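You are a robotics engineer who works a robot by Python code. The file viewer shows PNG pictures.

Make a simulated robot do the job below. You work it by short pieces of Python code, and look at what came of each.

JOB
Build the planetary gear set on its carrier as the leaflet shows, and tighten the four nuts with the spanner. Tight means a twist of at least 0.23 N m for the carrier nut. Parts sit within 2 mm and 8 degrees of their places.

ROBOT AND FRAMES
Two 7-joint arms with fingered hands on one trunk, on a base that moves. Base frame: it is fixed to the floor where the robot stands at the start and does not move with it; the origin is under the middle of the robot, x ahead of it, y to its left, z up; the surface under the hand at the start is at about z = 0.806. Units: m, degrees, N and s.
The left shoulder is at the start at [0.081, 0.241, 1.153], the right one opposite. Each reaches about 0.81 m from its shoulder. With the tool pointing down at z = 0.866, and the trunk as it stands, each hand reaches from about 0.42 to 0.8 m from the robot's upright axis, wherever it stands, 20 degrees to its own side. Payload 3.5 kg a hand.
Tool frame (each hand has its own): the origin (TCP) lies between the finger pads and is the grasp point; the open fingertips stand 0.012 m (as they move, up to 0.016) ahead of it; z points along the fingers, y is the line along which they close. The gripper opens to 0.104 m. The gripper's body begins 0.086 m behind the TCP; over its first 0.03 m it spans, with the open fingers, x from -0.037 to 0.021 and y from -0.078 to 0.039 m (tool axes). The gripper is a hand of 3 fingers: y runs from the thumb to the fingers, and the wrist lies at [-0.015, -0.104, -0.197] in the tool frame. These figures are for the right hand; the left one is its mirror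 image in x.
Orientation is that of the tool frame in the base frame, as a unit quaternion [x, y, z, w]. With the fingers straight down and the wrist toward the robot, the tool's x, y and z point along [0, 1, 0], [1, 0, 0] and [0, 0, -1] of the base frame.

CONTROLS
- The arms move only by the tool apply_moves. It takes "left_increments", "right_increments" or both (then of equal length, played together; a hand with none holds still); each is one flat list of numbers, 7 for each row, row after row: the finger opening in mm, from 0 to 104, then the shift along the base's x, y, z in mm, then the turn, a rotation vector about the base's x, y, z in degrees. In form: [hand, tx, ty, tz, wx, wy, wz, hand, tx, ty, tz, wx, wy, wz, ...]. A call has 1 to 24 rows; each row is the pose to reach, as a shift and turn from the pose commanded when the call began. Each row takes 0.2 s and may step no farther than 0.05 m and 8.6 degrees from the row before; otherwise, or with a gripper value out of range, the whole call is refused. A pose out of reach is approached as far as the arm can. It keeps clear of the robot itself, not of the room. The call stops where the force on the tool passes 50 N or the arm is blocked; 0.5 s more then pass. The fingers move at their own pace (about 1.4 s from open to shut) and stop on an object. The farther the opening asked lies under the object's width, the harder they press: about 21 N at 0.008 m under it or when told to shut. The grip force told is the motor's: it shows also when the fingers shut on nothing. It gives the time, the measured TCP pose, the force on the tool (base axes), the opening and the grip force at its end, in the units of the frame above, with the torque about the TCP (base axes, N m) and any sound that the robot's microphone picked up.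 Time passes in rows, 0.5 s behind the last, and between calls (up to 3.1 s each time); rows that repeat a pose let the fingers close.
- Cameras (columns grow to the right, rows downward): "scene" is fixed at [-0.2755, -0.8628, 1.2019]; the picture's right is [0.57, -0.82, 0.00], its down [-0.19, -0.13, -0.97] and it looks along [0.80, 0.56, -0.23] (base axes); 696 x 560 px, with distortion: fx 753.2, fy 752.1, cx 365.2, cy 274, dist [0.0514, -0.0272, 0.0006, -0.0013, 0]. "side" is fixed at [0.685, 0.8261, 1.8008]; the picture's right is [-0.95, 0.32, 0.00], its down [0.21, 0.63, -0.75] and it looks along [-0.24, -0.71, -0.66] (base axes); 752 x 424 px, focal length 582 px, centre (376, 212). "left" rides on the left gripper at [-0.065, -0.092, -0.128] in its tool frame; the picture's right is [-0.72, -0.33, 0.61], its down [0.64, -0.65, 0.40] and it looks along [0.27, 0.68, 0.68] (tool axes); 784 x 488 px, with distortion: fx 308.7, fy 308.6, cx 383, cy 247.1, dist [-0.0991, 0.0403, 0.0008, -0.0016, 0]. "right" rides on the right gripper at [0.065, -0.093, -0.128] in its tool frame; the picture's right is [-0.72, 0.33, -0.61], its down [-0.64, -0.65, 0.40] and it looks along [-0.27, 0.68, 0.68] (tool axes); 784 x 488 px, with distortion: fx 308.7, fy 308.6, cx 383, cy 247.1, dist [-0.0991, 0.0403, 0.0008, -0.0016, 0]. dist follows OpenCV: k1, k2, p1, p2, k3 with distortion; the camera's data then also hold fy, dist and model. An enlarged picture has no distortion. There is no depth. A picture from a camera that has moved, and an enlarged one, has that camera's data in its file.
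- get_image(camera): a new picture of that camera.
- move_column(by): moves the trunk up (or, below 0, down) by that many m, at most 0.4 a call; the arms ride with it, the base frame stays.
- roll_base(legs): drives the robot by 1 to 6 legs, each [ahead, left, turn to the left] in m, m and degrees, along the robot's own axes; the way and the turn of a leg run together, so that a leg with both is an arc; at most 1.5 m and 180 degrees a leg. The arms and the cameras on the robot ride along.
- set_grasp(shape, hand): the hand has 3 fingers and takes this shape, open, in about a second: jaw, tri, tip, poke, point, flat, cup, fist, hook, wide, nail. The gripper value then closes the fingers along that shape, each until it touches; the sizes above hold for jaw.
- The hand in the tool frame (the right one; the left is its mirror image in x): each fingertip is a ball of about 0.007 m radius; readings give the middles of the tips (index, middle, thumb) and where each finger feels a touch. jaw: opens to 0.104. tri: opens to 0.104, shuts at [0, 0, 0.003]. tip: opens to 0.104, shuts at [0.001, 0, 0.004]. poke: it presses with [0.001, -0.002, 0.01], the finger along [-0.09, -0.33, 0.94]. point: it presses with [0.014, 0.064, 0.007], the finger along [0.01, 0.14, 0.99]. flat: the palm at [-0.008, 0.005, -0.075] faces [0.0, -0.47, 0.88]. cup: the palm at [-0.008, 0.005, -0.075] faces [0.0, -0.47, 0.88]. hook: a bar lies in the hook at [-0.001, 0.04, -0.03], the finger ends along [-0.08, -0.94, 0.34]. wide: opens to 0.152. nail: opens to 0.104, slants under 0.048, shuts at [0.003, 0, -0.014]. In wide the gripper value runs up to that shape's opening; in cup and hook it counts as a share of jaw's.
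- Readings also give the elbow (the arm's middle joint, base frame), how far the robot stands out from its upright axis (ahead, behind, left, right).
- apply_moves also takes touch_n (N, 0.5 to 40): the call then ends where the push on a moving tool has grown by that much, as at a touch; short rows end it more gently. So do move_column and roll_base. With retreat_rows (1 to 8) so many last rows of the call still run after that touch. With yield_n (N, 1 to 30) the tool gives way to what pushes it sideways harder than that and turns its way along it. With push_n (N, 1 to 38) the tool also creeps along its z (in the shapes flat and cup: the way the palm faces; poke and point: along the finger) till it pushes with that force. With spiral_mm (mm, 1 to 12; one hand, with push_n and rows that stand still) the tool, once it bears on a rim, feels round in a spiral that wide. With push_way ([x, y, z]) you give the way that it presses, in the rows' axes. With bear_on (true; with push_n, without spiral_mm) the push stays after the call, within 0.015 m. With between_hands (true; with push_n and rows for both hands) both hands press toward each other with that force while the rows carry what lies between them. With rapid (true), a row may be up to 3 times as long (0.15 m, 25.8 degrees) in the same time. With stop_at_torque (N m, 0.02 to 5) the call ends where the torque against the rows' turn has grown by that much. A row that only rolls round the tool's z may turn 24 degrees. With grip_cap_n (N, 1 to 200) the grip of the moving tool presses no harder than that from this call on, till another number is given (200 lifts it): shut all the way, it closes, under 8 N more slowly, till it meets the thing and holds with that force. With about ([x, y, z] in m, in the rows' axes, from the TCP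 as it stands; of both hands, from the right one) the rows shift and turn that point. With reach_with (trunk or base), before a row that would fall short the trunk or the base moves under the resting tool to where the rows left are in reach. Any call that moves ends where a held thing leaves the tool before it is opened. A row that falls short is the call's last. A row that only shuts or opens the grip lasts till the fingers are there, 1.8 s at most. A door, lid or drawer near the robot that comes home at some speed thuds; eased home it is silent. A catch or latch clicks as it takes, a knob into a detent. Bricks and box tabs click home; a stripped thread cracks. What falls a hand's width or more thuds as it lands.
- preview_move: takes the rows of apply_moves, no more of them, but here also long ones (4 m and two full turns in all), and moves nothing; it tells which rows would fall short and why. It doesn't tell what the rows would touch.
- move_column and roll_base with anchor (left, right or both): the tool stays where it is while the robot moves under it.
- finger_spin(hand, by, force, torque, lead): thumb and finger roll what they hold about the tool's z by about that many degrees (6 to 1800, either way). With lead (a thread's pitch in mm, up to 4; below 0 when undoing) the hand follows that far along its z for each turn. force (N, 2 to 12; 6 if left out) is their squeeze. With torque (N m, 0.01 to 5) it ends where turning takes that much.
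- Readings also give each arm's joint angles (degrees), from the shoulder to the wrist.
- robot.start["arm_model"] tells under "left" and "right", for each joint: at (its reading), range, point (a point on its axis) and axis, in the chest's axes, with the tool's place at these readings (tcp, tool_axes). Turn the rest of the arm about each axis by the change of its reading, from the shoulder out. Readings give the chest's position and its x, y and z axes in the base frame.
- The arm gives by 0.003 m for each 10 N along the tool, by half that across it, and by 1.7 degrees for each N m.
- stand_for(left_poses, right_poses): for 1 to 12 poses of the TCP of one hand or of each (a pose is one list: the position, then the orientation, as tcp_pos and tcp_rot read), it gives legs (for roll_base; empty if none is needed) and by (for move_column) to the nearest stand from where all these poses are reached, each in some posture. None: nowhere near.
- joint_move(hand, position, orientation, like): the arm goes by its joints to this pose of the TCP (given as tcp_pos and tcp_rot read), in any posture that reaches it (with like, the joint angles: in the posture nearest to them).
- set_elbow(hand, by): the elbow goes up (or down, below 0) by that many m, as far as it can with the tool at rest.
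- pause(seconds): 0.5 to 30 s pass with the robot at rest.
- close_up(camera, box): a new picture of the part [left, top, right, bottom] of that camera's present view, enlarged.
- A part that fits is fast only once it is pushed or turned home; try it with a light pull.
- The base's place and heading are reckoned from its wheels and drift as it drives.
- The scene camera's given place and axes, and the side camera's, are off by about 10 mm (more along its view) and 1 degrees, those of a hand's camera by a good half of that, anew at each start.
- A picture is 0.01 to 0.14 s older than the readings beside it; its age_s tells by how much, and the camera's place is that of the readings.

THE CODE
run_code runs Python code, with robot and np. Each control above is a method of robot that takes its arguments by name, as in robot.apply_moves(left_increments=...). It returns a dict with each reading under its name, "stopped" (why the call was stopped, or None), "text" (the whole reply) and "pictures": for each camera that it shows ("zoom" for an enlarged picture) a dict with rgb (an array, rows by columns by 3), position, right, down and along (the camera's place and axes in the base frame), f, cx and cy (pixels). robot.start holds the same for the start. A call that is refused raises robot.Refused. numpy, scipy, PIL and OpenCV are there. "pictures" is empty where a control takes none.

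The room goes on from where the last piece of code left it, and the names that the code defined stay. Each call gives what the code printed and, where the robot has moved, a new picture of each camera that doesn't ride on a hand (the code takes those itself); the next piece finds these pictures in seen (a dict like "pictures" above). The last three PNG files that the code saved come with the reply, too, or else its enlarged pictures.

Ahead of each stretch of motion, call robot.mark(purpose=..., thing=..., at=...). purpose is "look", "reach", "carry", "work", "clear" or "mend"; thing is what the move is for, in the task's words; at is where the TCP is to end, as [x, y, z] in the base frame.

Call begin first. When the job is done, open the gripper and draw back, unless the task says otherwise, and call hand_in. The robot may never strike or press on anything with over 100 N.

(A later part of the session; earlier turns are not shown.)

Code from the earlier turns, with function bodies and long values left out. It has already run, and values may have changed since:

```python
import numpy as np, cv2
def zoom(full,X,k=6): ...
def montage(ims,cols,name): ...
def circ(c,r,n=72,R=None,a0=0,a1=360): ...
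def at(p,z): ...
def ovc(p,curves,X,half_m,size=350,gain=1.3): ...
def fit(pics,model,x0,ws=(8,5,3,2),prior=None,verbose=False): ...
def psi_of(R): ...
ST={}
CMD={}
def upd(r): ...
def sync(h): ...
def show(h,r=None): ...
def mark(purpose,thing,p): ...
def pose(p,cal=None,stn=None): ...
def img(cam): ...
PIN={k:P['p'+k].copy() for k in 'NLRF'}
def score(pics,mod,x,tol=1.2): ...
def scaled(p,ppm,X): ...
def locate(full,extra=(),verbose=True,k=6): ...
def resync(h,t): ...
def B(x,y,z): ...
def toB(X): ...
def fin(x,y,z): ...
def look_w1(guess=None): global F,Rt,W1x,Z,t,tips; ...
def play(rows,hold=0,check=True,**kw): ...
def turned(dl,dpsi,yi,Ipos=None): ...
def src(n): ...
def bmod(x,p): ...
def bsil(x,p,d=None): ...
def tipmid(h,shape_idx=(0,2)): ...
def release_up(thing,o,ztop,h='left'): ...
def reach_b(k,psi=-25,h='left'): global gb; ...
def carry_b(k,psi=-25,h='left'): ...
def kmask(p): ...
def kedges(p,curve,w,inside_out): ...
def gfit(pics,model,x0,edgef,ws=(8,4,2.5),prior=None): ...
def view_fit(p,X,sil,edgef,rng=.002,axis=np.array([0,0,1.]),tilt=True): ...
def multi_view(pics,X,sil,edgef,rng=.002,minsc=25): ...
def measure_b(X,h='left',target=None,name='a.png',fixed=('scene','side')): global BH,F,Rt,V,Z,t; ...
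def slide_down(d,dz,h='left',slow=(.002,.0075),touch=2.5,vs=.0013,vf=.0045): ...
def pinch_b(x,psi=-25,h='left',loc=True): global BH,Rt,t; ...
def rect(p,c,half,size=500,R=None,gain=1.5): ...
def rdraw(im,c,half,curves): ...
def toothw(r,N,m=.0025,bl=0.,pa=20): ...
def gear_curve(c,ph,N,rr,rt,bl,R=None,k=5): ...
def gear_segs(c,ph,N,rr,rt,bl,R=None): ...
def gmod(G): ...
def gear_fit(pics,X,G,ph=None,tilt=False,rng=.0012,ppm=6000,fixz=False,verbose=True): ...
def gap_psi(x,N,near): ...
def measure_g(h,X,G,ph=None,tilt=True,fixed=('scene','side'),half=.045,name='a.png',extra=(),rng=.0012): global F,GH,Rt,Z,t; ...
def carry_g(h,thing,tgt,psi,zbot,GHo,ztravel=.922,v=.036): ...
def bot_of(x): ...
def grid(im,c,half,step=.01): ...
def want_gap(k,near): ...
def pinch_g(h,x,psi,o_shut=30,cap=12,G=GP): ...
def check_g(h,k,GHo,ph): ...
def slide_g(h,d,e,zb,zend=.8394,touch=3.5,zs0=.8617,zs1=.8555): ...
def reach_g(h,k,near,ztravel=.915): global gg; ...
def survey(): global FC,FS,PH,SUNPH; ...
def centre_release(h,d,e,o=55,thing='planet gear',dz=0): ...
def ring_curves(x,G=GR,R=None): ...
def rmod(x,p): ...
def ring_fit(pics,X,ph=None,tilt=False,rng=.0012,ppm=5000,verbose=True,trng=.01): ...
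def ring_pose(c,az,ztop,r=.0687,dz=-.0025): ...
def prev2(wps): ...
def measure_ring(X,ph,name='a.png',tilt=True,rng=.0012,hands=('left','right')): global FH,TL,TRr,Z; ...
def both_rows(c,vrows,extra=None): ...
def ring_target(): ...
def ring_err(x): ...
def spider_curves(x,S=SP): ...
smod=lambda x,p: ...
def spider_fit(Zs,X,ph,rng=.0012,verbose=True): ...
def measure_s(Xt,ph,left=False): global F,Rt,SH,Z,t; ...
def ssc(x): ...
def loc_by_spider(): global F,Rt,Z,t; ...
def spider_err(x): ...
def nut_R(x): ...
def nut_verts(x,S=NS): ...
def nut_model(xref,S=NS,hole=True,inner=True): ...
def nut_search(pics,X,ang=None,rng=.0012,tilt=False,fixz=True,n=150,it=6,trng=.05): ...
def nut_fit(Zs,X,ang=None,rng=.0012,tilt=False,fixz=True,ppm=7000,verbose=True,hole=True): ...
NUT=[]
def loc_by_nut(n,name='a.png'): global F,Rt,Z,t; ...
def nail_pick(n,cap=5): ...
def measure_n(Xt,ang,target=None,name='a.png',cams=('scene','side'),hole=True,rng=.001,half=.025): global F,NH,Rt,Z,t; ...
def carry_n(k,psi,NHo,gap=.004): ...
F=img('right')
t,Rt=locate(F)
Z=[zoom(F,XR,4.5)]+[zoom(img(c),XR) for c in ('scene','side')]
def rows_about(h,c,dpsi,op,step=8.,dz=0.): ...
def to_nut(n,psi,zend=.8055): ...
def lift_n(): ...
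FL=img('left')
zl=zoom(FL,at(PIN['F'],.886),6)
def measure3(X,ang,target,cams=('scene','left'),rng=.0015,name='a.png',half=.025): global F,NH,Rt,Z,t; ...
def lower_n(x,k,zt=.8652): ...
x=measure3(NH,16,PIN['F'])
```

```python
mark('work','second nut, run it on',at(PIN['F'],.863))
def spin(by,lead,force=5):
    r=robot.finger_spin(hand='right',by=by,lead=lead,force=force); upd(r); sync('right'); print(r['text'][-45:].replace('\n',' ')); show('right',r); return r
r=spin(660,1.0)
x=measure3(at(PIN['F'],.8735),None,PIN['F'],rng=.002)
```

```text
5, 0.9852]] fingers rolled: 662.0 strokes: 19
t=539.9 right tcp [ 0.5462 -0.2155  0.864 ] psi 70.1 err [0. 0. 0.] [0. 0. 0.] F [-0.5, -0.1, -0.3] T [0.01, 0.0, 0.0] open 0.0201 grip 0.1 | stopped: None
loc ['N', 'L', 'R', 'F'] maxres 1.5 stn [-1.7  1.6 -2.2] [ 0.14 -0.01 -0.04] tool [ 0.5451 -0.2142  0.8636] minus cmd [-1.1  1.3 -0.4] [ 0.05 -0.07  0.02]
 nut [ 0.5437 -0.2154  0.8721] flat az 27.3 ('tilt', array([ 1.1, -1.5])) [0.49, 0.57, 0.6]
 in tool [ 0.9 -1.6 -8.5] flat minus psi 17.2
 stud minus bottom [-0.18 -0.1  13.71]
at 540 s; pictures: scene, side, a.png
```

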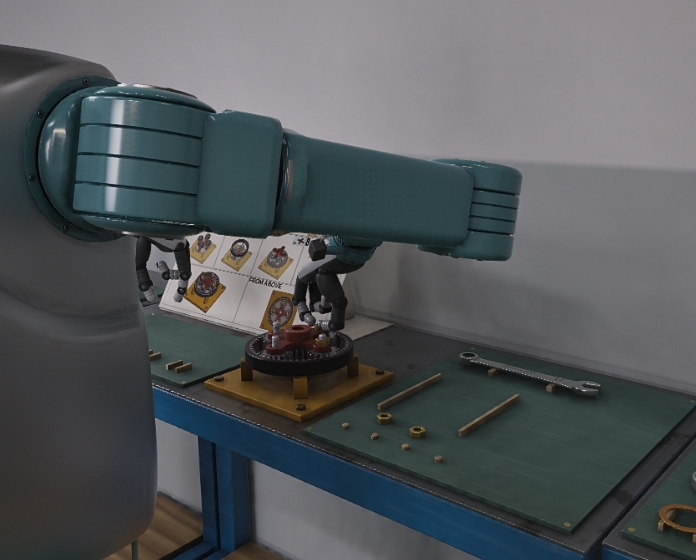

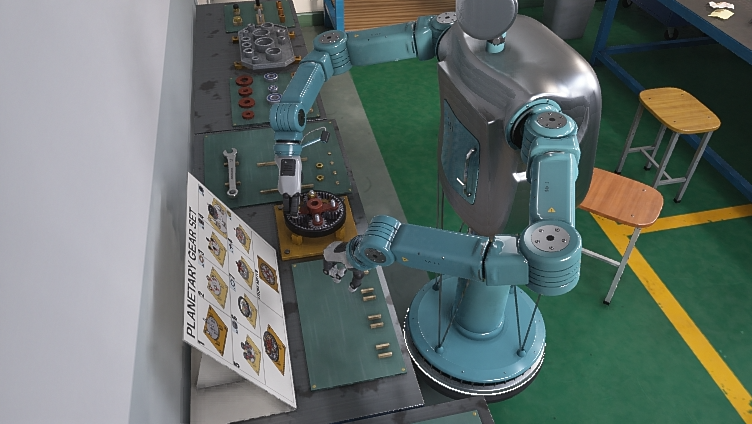

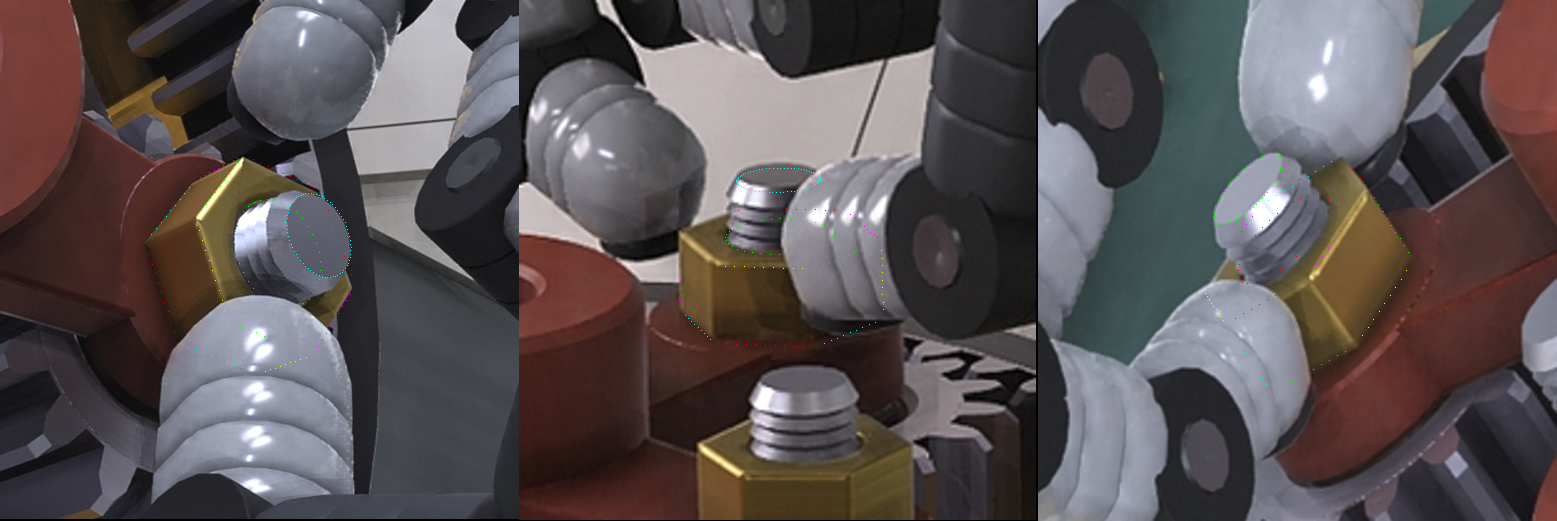

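```python
fs=img('scene'); fl=img('left'); locate(fl,verbose=False); fr=img('right'); locate(fr,verbose=False); fd=img('side')
def nut_depth(k,ang,fulls,name=None):
    out=[]; ims=[]
    for f in fulls:
        X=at(PIN[k],.876); z=zoom(f,X,6 if f is not fr else 4.5); p=scaled(z,8000,X)
        mu=np.array([*PIN[k][:2],.8721,ang/1000,0,0]); nm=nut_model(mu,hole=False)
        def m(q,pp):
            xx=np.array([q[0],q[1],q[2],q[3],0,0]); return nm(xx,pp)+[circ(np.array([q[0],q[1],q[4]]),.004,40)]
        o,_=pose(p); d=(X-o); d[2]=0; d/=np.linalg.norm(d)
        q0=np.array([*PIN[k][:2],.8721,ang/1000,PIN[k][2]])
        q=fit([p],m,q0,ws=(5,3,2),prior=lambda q:[((q[:2]-PIN[k][:2])@d[:2])/2e-5])
        out.append((round((q[4]-q[2])*1000,2),round(q[3]*1000,1),round(float(score([p],m,q)),2))); ims.append(ovc(z,m(q,z),X,.016,size=500,gain=1.5))
    print(k,out); return ims
ims=nut_depth('F',27.3,[fs,fl,fr])+nut_depth('R',32.7,[fs,fd,fr]); montage(ims,3,'a.png')
```

```text
F [(np.float64(9.86), np.float64(31.8), 0.66), (np.float64(9.71), np.float64(27.2), 0.77), (np.float64(9.9), np.float64(26.9), 0.66)]
R [(np.float64(10.02), np.float64(32.9), 0.9), (np.float64(9.94), np.float64(31.8), 0.88), (np.float64(10.29), np.float64(32.3), 0.89)]
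at 540 s; pictures: a.png
```

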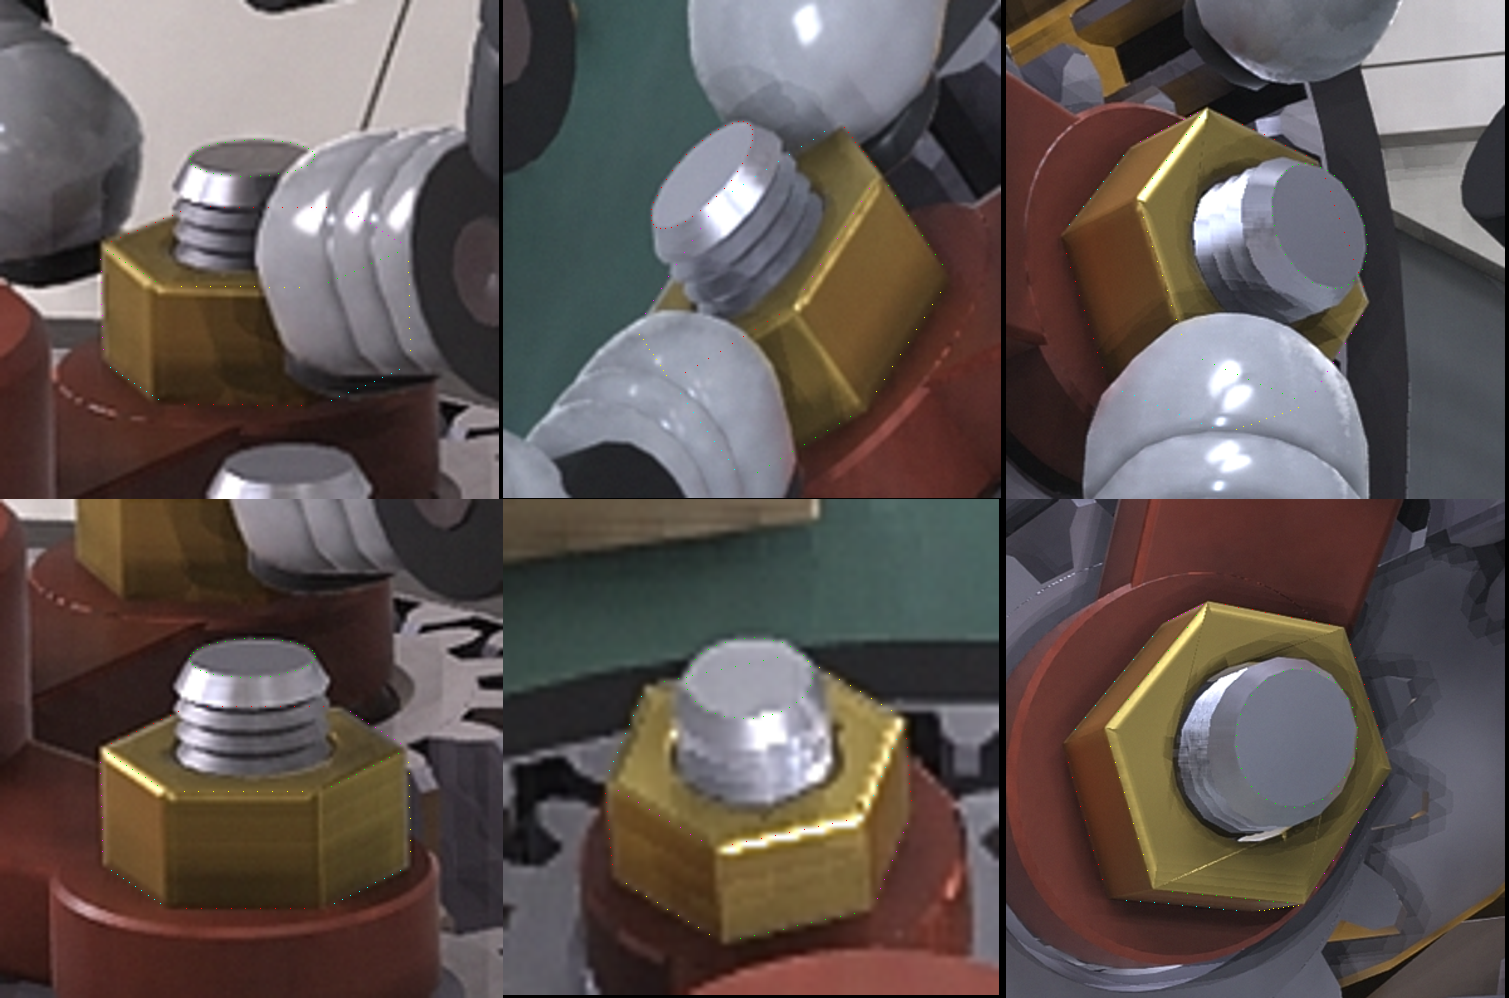

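```python
r=spin(66,1.0)
x=measure3(at(PIN['F'],.872),None,PIN['F'],rng=.001)
fs=img('scene'); fl=img('left'); locate(fl,verbose=False); fr=img('right'); locate(fr,verbose=False)
ims=nut_depth('F',x[3]*1000%60,[fs,fl,fr])
```

```text
005, 0.9852]] fingers rolled: 65.0 strokes: 4
t=550.7 right tcp [ 0.5462 -0.2155  0.8638] psi 70.1 err [0. 0. 0.] [0. 0. 0.] F [0.0, 0.1, -0.2] T [0.01, 0.02, -0.04] open 0.0203 grip 0.2 | stopped: None
loc ['N', 'L', 'F'] maxres 0.7 stn [-1.5  1.8 -2.1] [0.05 0.01 0.01] tool [ 0.5452 -0.2141  0.8634] minus cmd [-1.   1.4 -0.4] [-0.05 -0.04  0.06]
 nut [ 0.5435 -0.2156  0.872 ] flat az 27.6 ('tilt', array([0.1, 0.2])) [0.57, 0.51, 0.58]
 in tool [ 1.1 -2.  -8.6] flat minus psi 17.4
 stud minus bottom [ 0.16  0.17 13.84]
F [(np.float64(10.05), np.float64(32.2), 0.71), (np.float64(9.72), np.float64(28.7), 0.76), (np.float64(10.1), np.float64(28.2), 0.69)]
at 551 s; pictures: scene, side, a.png
```

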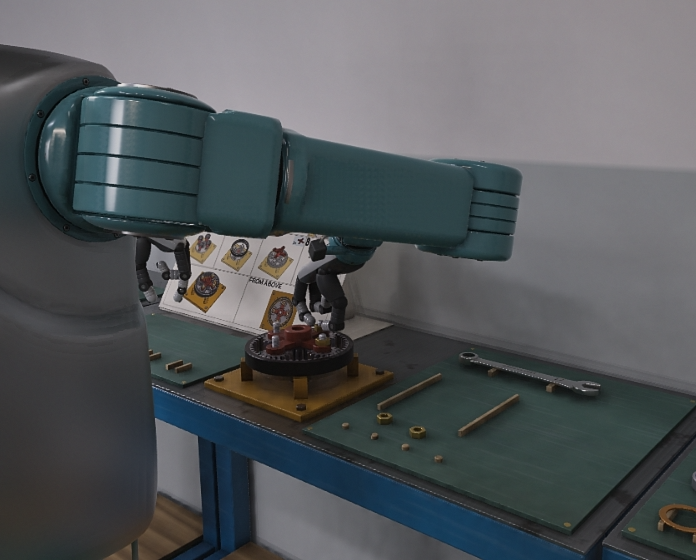

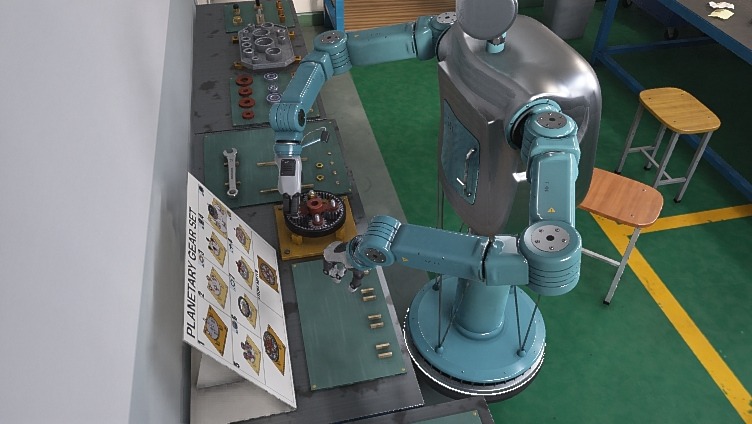

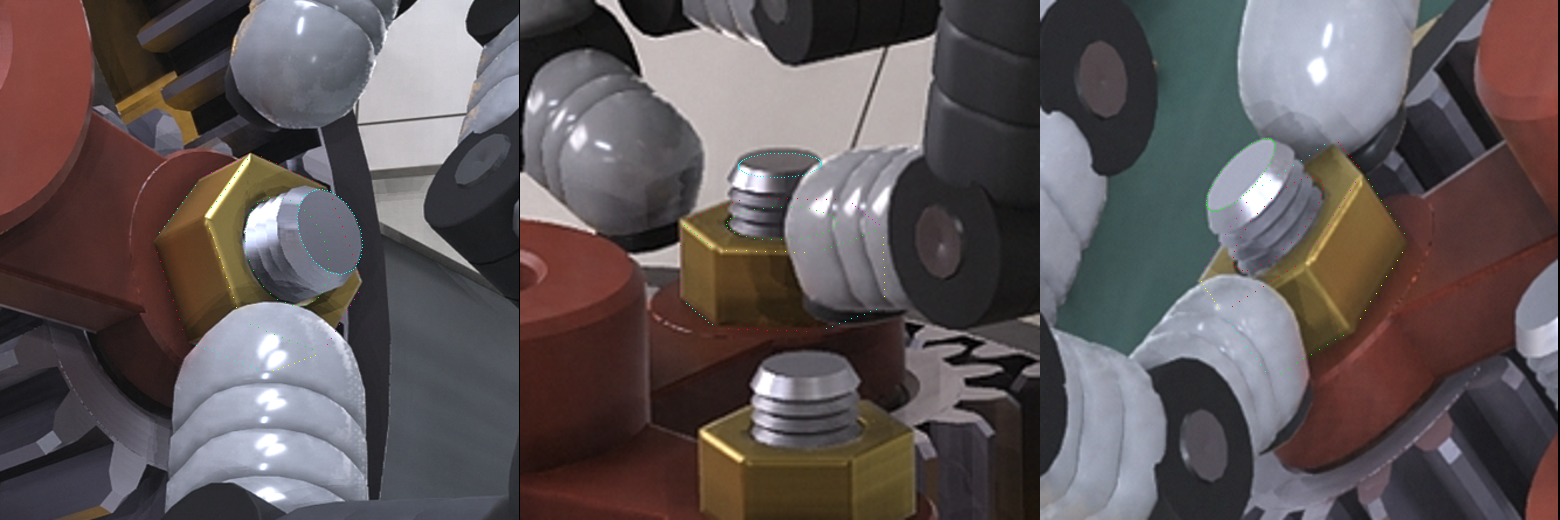

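```python
n=np.array(NUT[1]); rows,g=to_nut(n,68)
mark('reach','third nut',g)
r=play({'right':rows}); print(ST['right_joint angles'])
loc_by_nut(n)
```

```text
15
t=554.2 right tcp [ 0.4364 -0.4435  0.8056] psi 68.1 err [-0.1 -0.5  0.1] [-0.1 -0.1  0.1] F [0.3, -0.2, 0.1] T [-0.04, 0.0, 0.03] open 0.0266 grip 0.1 | stopped: None
[75.1, 70.6, -89.2, 110.7, 97.0, -40.0, -38.9]
loc ['dR_nl', 'N', 'L', 'R', 'F'] maxres 1.1 stn [-0.9  0.6 -1.1] [ 0.09  0.07 -0.03] tool [ 0.4368 -0.443   0.8053] minus cmd [ 0.3 -0.1 -0.2] [-0.02 -0.11  0.17]
 nut [ 0.4347 -0.4428  0.8103] flat az 15.4  [0.79]
 seen off [ 0.56  0.07 -0.  ]
 nut in tool [ 2.  -0.6 -5. ] tool z 0.8053
at 554 s; pictures: scene, side, a.png
```

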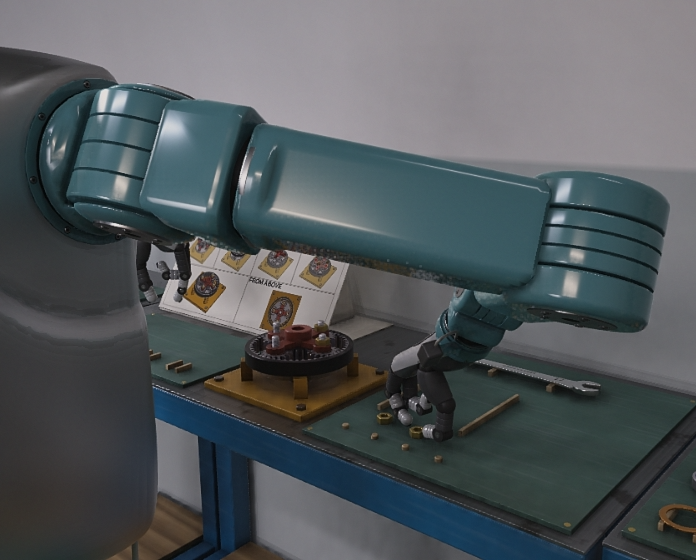

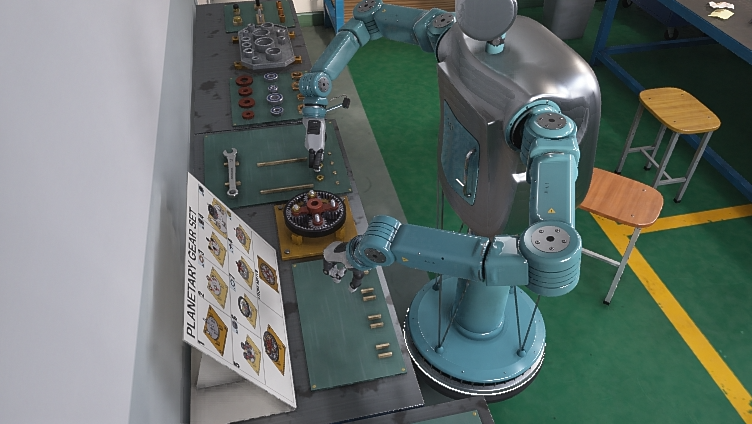

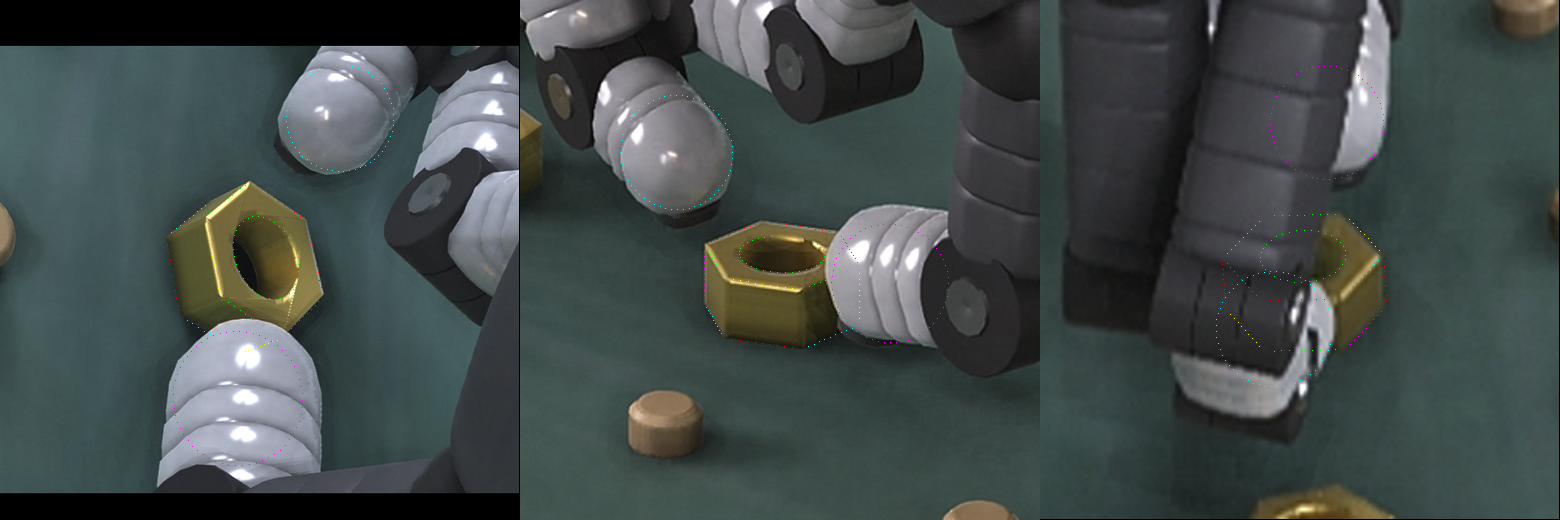

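```python
r=nail_pick(n)
mark('carry','third nut',at(PIN['N'],.866))
r=lift_n()
x=measure_n(np.array([.002,-.001,-.0105]),n[3]*1000,cams=('scene',),name='b.png')
tl=np.hypot(*np.degrees(x[4:]*10))
if .012<ST['right_opening']<.0165 and tl<6:
    r=carry_n('N',78,np.array([.0023,-.001,-.011]))
    x=measure3(np.array([.0023,-.001,-.011]),x[3]*1000+10,PIN['N'])
```

```text
corr [ 0.3  0.1 -4.3]
t=555.3 right tcp [ 0.4378 -0.4431  0.7996] psi 68.0 err [ 1.3 -0.1 -1.4] [-0.  -0.2 -0. ] F [0.5, 0.7, 1.9] T [0.02, 0.0, 0.0] open 0.0273 grip 0.0 | stopped: None
[[0.0019, 0.0212, -0.0145], [-0.0089, -0.0036, -0.0472], [0.002, -0.0214, -0.0146]] [[0.0063, 0.0164, -0.0071], None, None] [-0.1, 0.14, 1.85]
t=557.2 right tcp [ 0.4381 -0.4431  0.7987] psi 68.1 err [ 0.3  0.  -0.9] [ 0.1 -0.   0.1] F [-0.6, -1.5, 5.2] T [0.1, 0.01, 0.03] open 0.0145 grip 5.2 | stopped: None
[[0.0026, 0.014, -0.0137], [-0.0091, -0.0027, -0.0559], [0.0027, -0.0152, -0.0157]] [[0.002, 0.011, -0.0088], None, [0.0028, -0.0084, -0.0141]]
t=558.1 right tcp [ 0.4363 -0.4435  0.8116] psi 68.1 err [-1.8 -0.4 -3.1] [-0.1 -0.1 -0. ] F [0.3, -0.1, 0.3] T [-0.01, 0.02, 0.01] open 0.0134 grip 5.3 | stopped: None
[[0.0026, 0.014, -0.0137], [-0.0091, -0.0027, -0.0559], [0.0027, -0.0152, -0.0157]] [[0.0005, 0.0076, -0.0118], None, [0.0027, -0.0095, -0.0138]]
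loc ['dR_nl', 'N', 'L', 'R', 'F'] maxres 1.3 stn [-1.3 -0.5 -1.9] [ 0.09  0.04 -0.09] tool [ 0.4367 -0.4437  0.8123] minus cmd [-1.4 -0.6 -2.4] [-0.12  0.04 -0.04]
 nut [ 0.4351 -0.4428  0.8229] flat az 13.0 ('tilt', array([-2.7, -0.3])) [0.79, 0.57]
 in tool [  1.8   0.2 -10.7] flat minus psi 5.0
14
t=561.3 right tcp [ 0.4578 -0.207   0.8804] psi 77.8 err [1.3 0.1 1.6] [ 0.1 -0.1 -0.2] F [0.4, 0.3, 0.6] T [0.01, -0.01, -0.02] open 0.0124 grip 5.4 | stopped: None
[[0.0025, 0.0129, -0.0134], [-0.01, -0.0034, -0.0575], [0.0034, -0.015, -0.0151]] [[0.0027, 0.0084, -0.0137], None, [0.003, -0.0084, -0.0144]] [86.3, 33.5, -87.3, 107.1, 80.9, -51.8, -5.2]
loc ['dL_nr', 'R'] maxres 0.3 stn [-1.3  0.9 -1.8] [ 0.13  0.06 -0.09] tool [ 0.4561 -0.2061  0.8792] minus cmd [-0.4  0.9  0.4] [ 0.16  0.01 -0.28]
 nut [ 0.4527 -0.2075  0.8909] flat az 18.2 ('tilt', array([-2.1, -0.4])) [0.71, 0.62, 0.04]
 in tool [  3.   -2.  -11.7] flat minus psi 0.5
 stud minus bottom [ 1.28  0.03 -5.09]
at 561 s; pictures: scene, side, b.png, a.png
```

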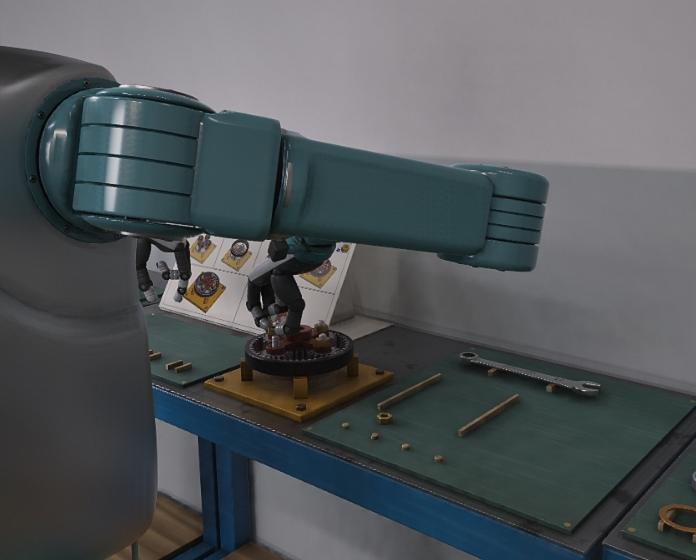

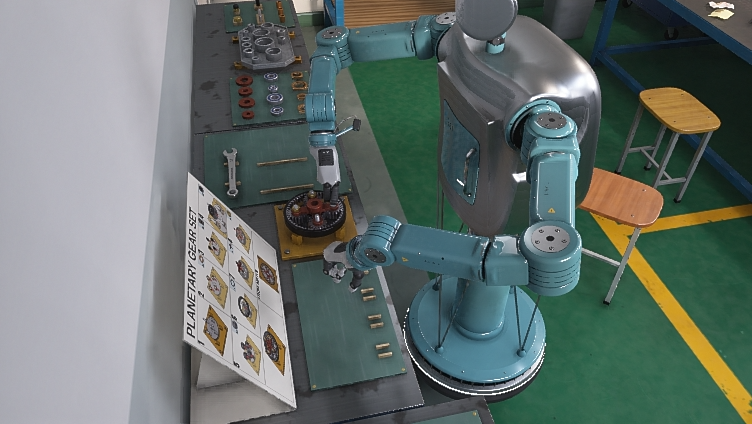

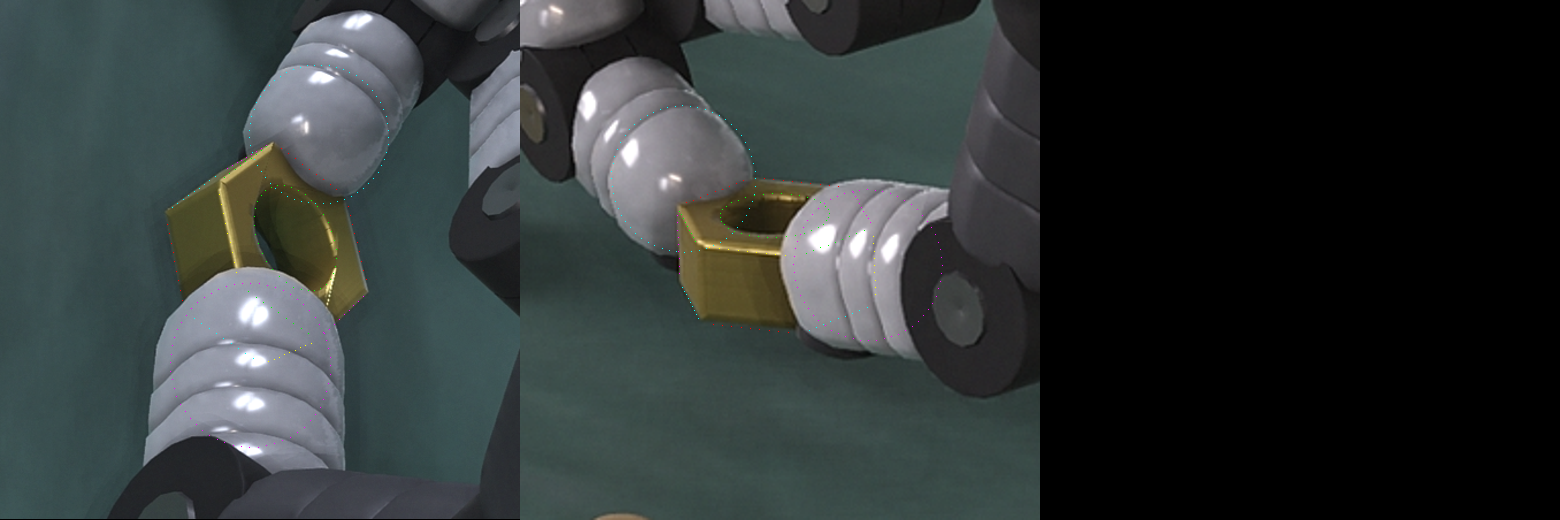

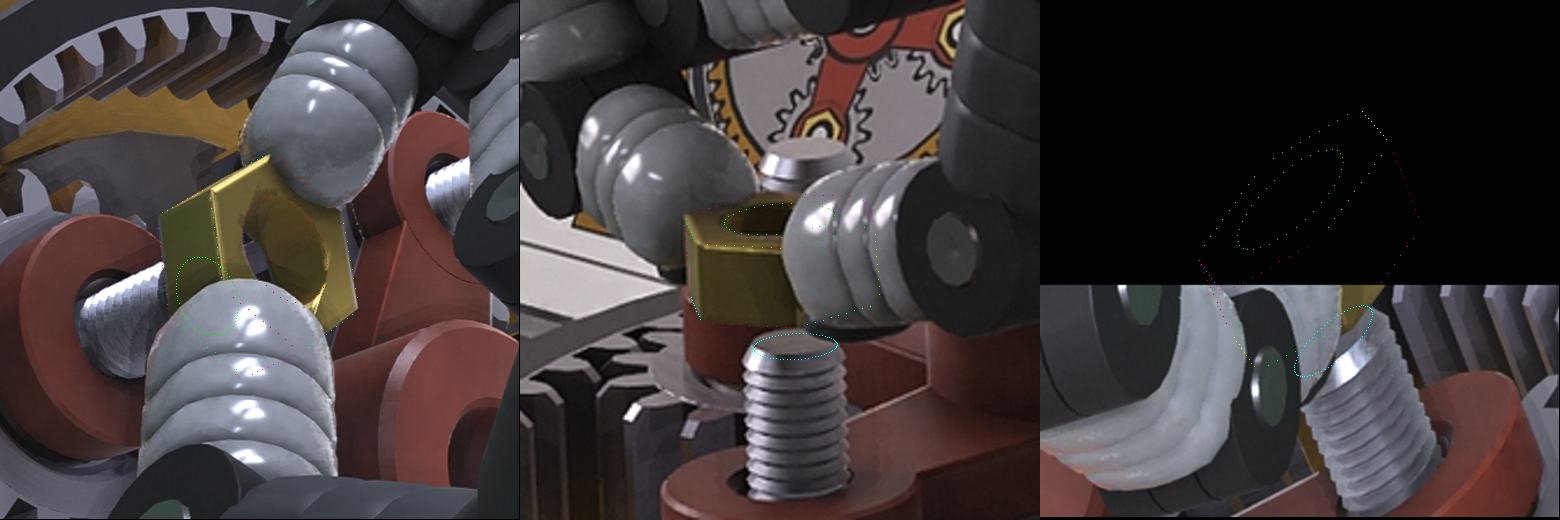

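```python
x=measure3(np.array([.4533,-.207,.8905]),18,PIN['N'],cams=('scene','side'),rng=.001)
```

```text
loc ['dL_nr', 'R'] maxres 0.3 stn [-1.3  0.9 -1.8] [ 0.13  0.06 -0.08] tool [ 0.4561 -0.2061  0.8792] minus cmd [ 0.  0. -0.] [ 0.16  0.01 -0.28]
 nut [ 0.453  -0.2071  0.8905] flat az 18.2 ('tilt', array([-1. , -0.4])) [0.69, 0.6, 0.32]
 in tool [  2.8  -1.5 -11.3] flat minus psi 0.5
 stud minus bottom [ 0.94 -0.44 -4.67]
at 561 s; pictures: a.png
```

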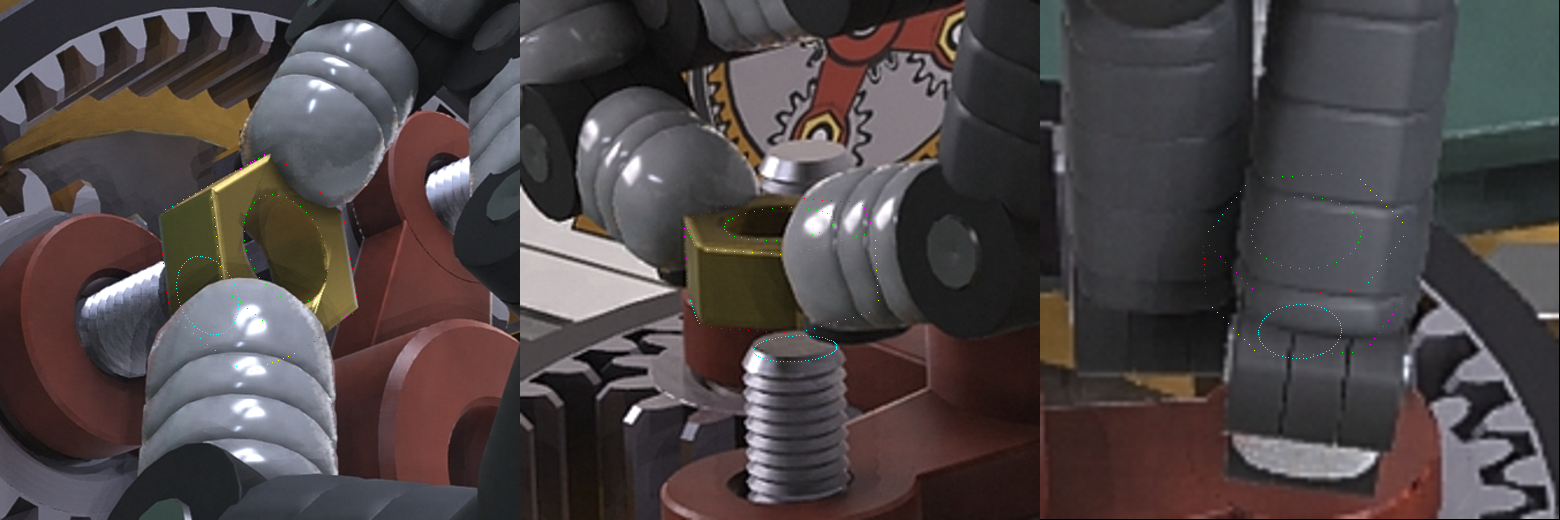

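```python
x[:2]=[.4532,-.2070]
r=lower_n(x,'N',zt=.8652)
x=measure3(NH,18,PIN['N'],cams=('scene',),rng=.001)
```

```text
t=563.4 right tcp [ 0.4574 -0.2063  0.8668] psi 77.8 err [0.5 0.3 1.6] [ 0.1 -0.1 -0.2] F [0.9, -0.6, -0.9] T [0.01, 0.03, -0.01] open 0.0123 grip 5.1 | stopped: None
[[0.0025, 0.0129, -0.0134], [-0.01, -0.0034, -0.0575], [0.0034, -0.015, -0.0151]] [[0.0017, 0.0083, -0.0131], None, [0.003, -0.0087, -0.0138]]
loc ['dL_nr', 'N', 'R'] maxres 0.4 stn [-2.3  1.6 -1.8] [ 0.21  0.04 -0.06] tool [ 0.4567 -0.2065  0.8654] minus cmd [-0.2  0.1  0.2] [ 0.17  0.04 -0.3 ]
 nut [ 0.4537 -0.2078  0.8766] flat az 18.0 ('tilt', array([-1.2, -0.5])) [0.67, 0.6]
 in tool [  2.7  -1.9 -11.2] flat minus psi 0.3
 stud minus bottom [0.3  0.32 9.19]
at 563 s; pictures: scene, side, a.png
```

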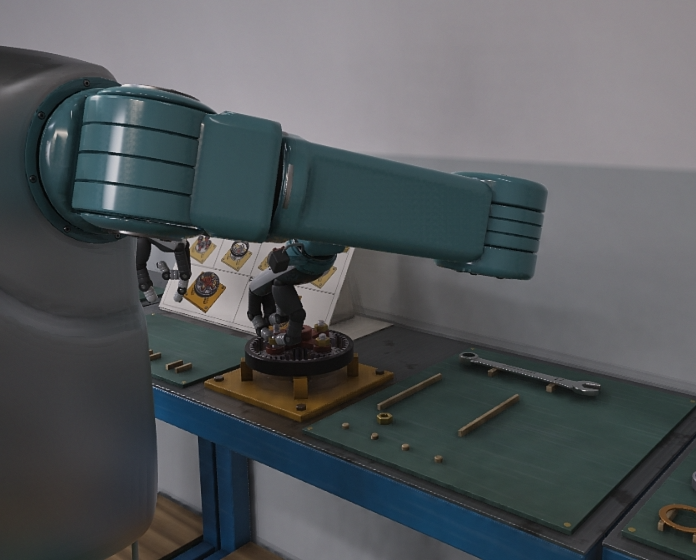

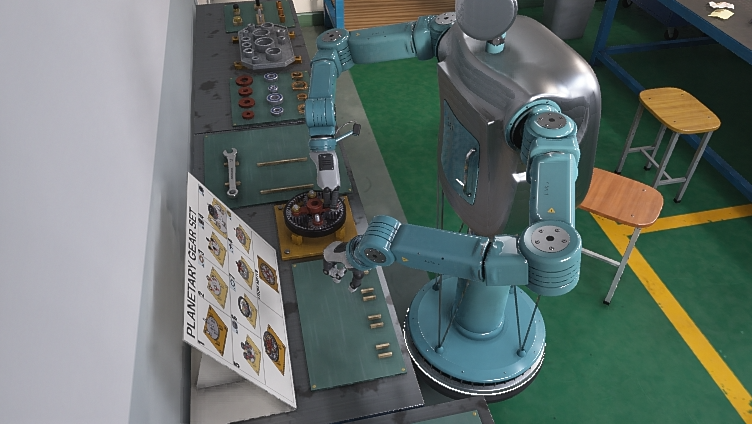

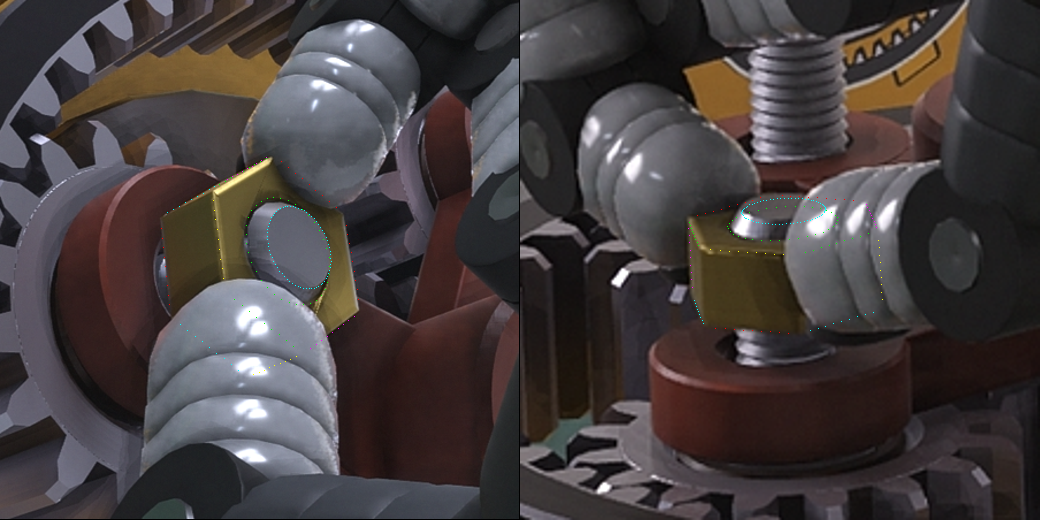

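```python
mark('work','third nut, run it on',at(PIN['N'],.863))
r=spin(700,1.2)
x=measure3(at(PIN['N'],.8725),None,PIN['N'],cams=('scene',),rng=.0015)
fs=img('scene'); fr=img('right'); locate(fr,verbose=False)
ims=nut_depth('N',x[3]*1000%60,[fs,fr])
```

```text
05, 0.985]] fingers rolled: 699.0 strokes: 19
t=601.4 right tcp [ 0.4586 -0.2073  0.8653] psi 77.7 err [0. 0. 0.] [0. 0. 0.] F [0.0, -0.2, 0.4] T [0.0, -0.02, -0.05] open 0.0193 grip 0.1 | stopped: None
loc ['dL_nr', 'N', 'R'] maxres 0.3 stn [-1.1 -0.  -1.9] [ 0.17  0.08 -0.02] tool [ 0.4569 -0.2064  0.863 ] minus cmd [-1.7  0.9 -2.3] [ 0.11  0.16 -0.  ]
 nut [ 0.4536 -0.208   0.8724] flat az 43.1 ('tilt', array([0.7, 0.3])) [0.67, 0.64]
 in tool [ 2.9 -2.2 -9.3] flat minus psi 25.4
 stud minus bottom [ 0.39  0.37 13.44]
N [(np.float64(10.32), np.float64(40.9), 0.68), (np.float64(10.05), np.float64(42.6), 0.76)]
at 601 s; pictures: scene, side, a.png
```

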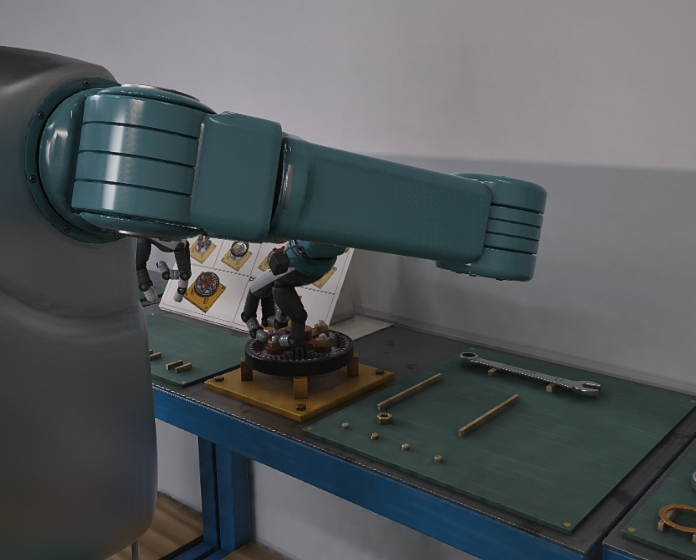

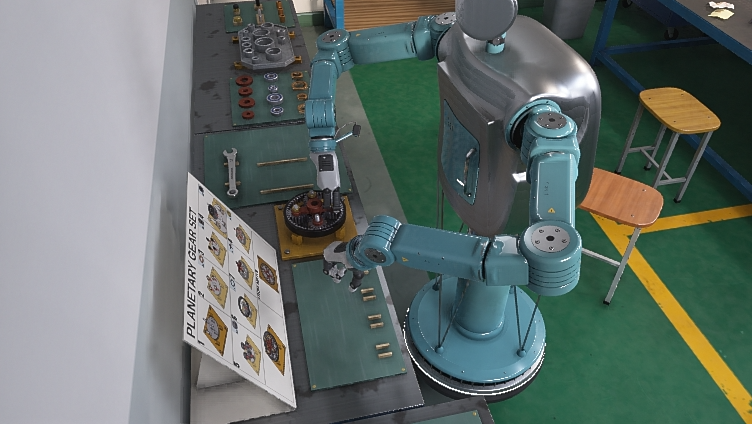

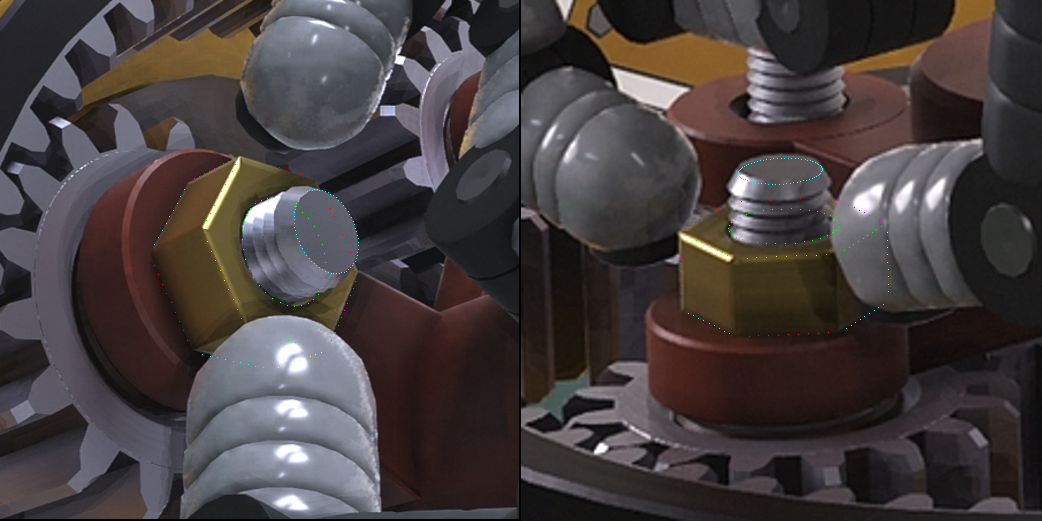

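```python
n=np.array(NUT[0]); rows,g=to_nut(n,87)
mark('reach','fourth nut',g)
r=play({'right':rows}); print(ST['right_joint angles'])
loc_by_nut(n)
```

```text
13
t=604.5 right tcp [ 0.4478 -0.3899  0.8037] psi 87.0 err [ 0.3 -1.4 -1.8] [-0.3  0.4  0. ] F [-0.3, 0.9, 0.6] T [0.0, 0.02, 0.01] open 0.0274 grip 0.0 | stopped: None
[73.2, 57.7, -83.7, 102.1, 102.9, -52.2, -54.8]
loc ['dR_nl', 'dR_fl', 'N', 'L', 'R'] maxres 1.5 stn [-1.3  0.5 -0.9] [0.05 0.03 0.01] tool [ 0.4469 -0.3896  0.8037] minus cmd [-0.6 -1.1 -1.8] [-0.23  0.39  0.19]
 nut [ 0.4457 -0.3892  0.8103] flat az 31.2  [0.79]
 seen off [ 0.45 -0.08 -0.  ]
 nut in tool [ 1.3  0.3 -6.5] tool z 0.8037
at 605 s; pictures: scene, side, a.png
```

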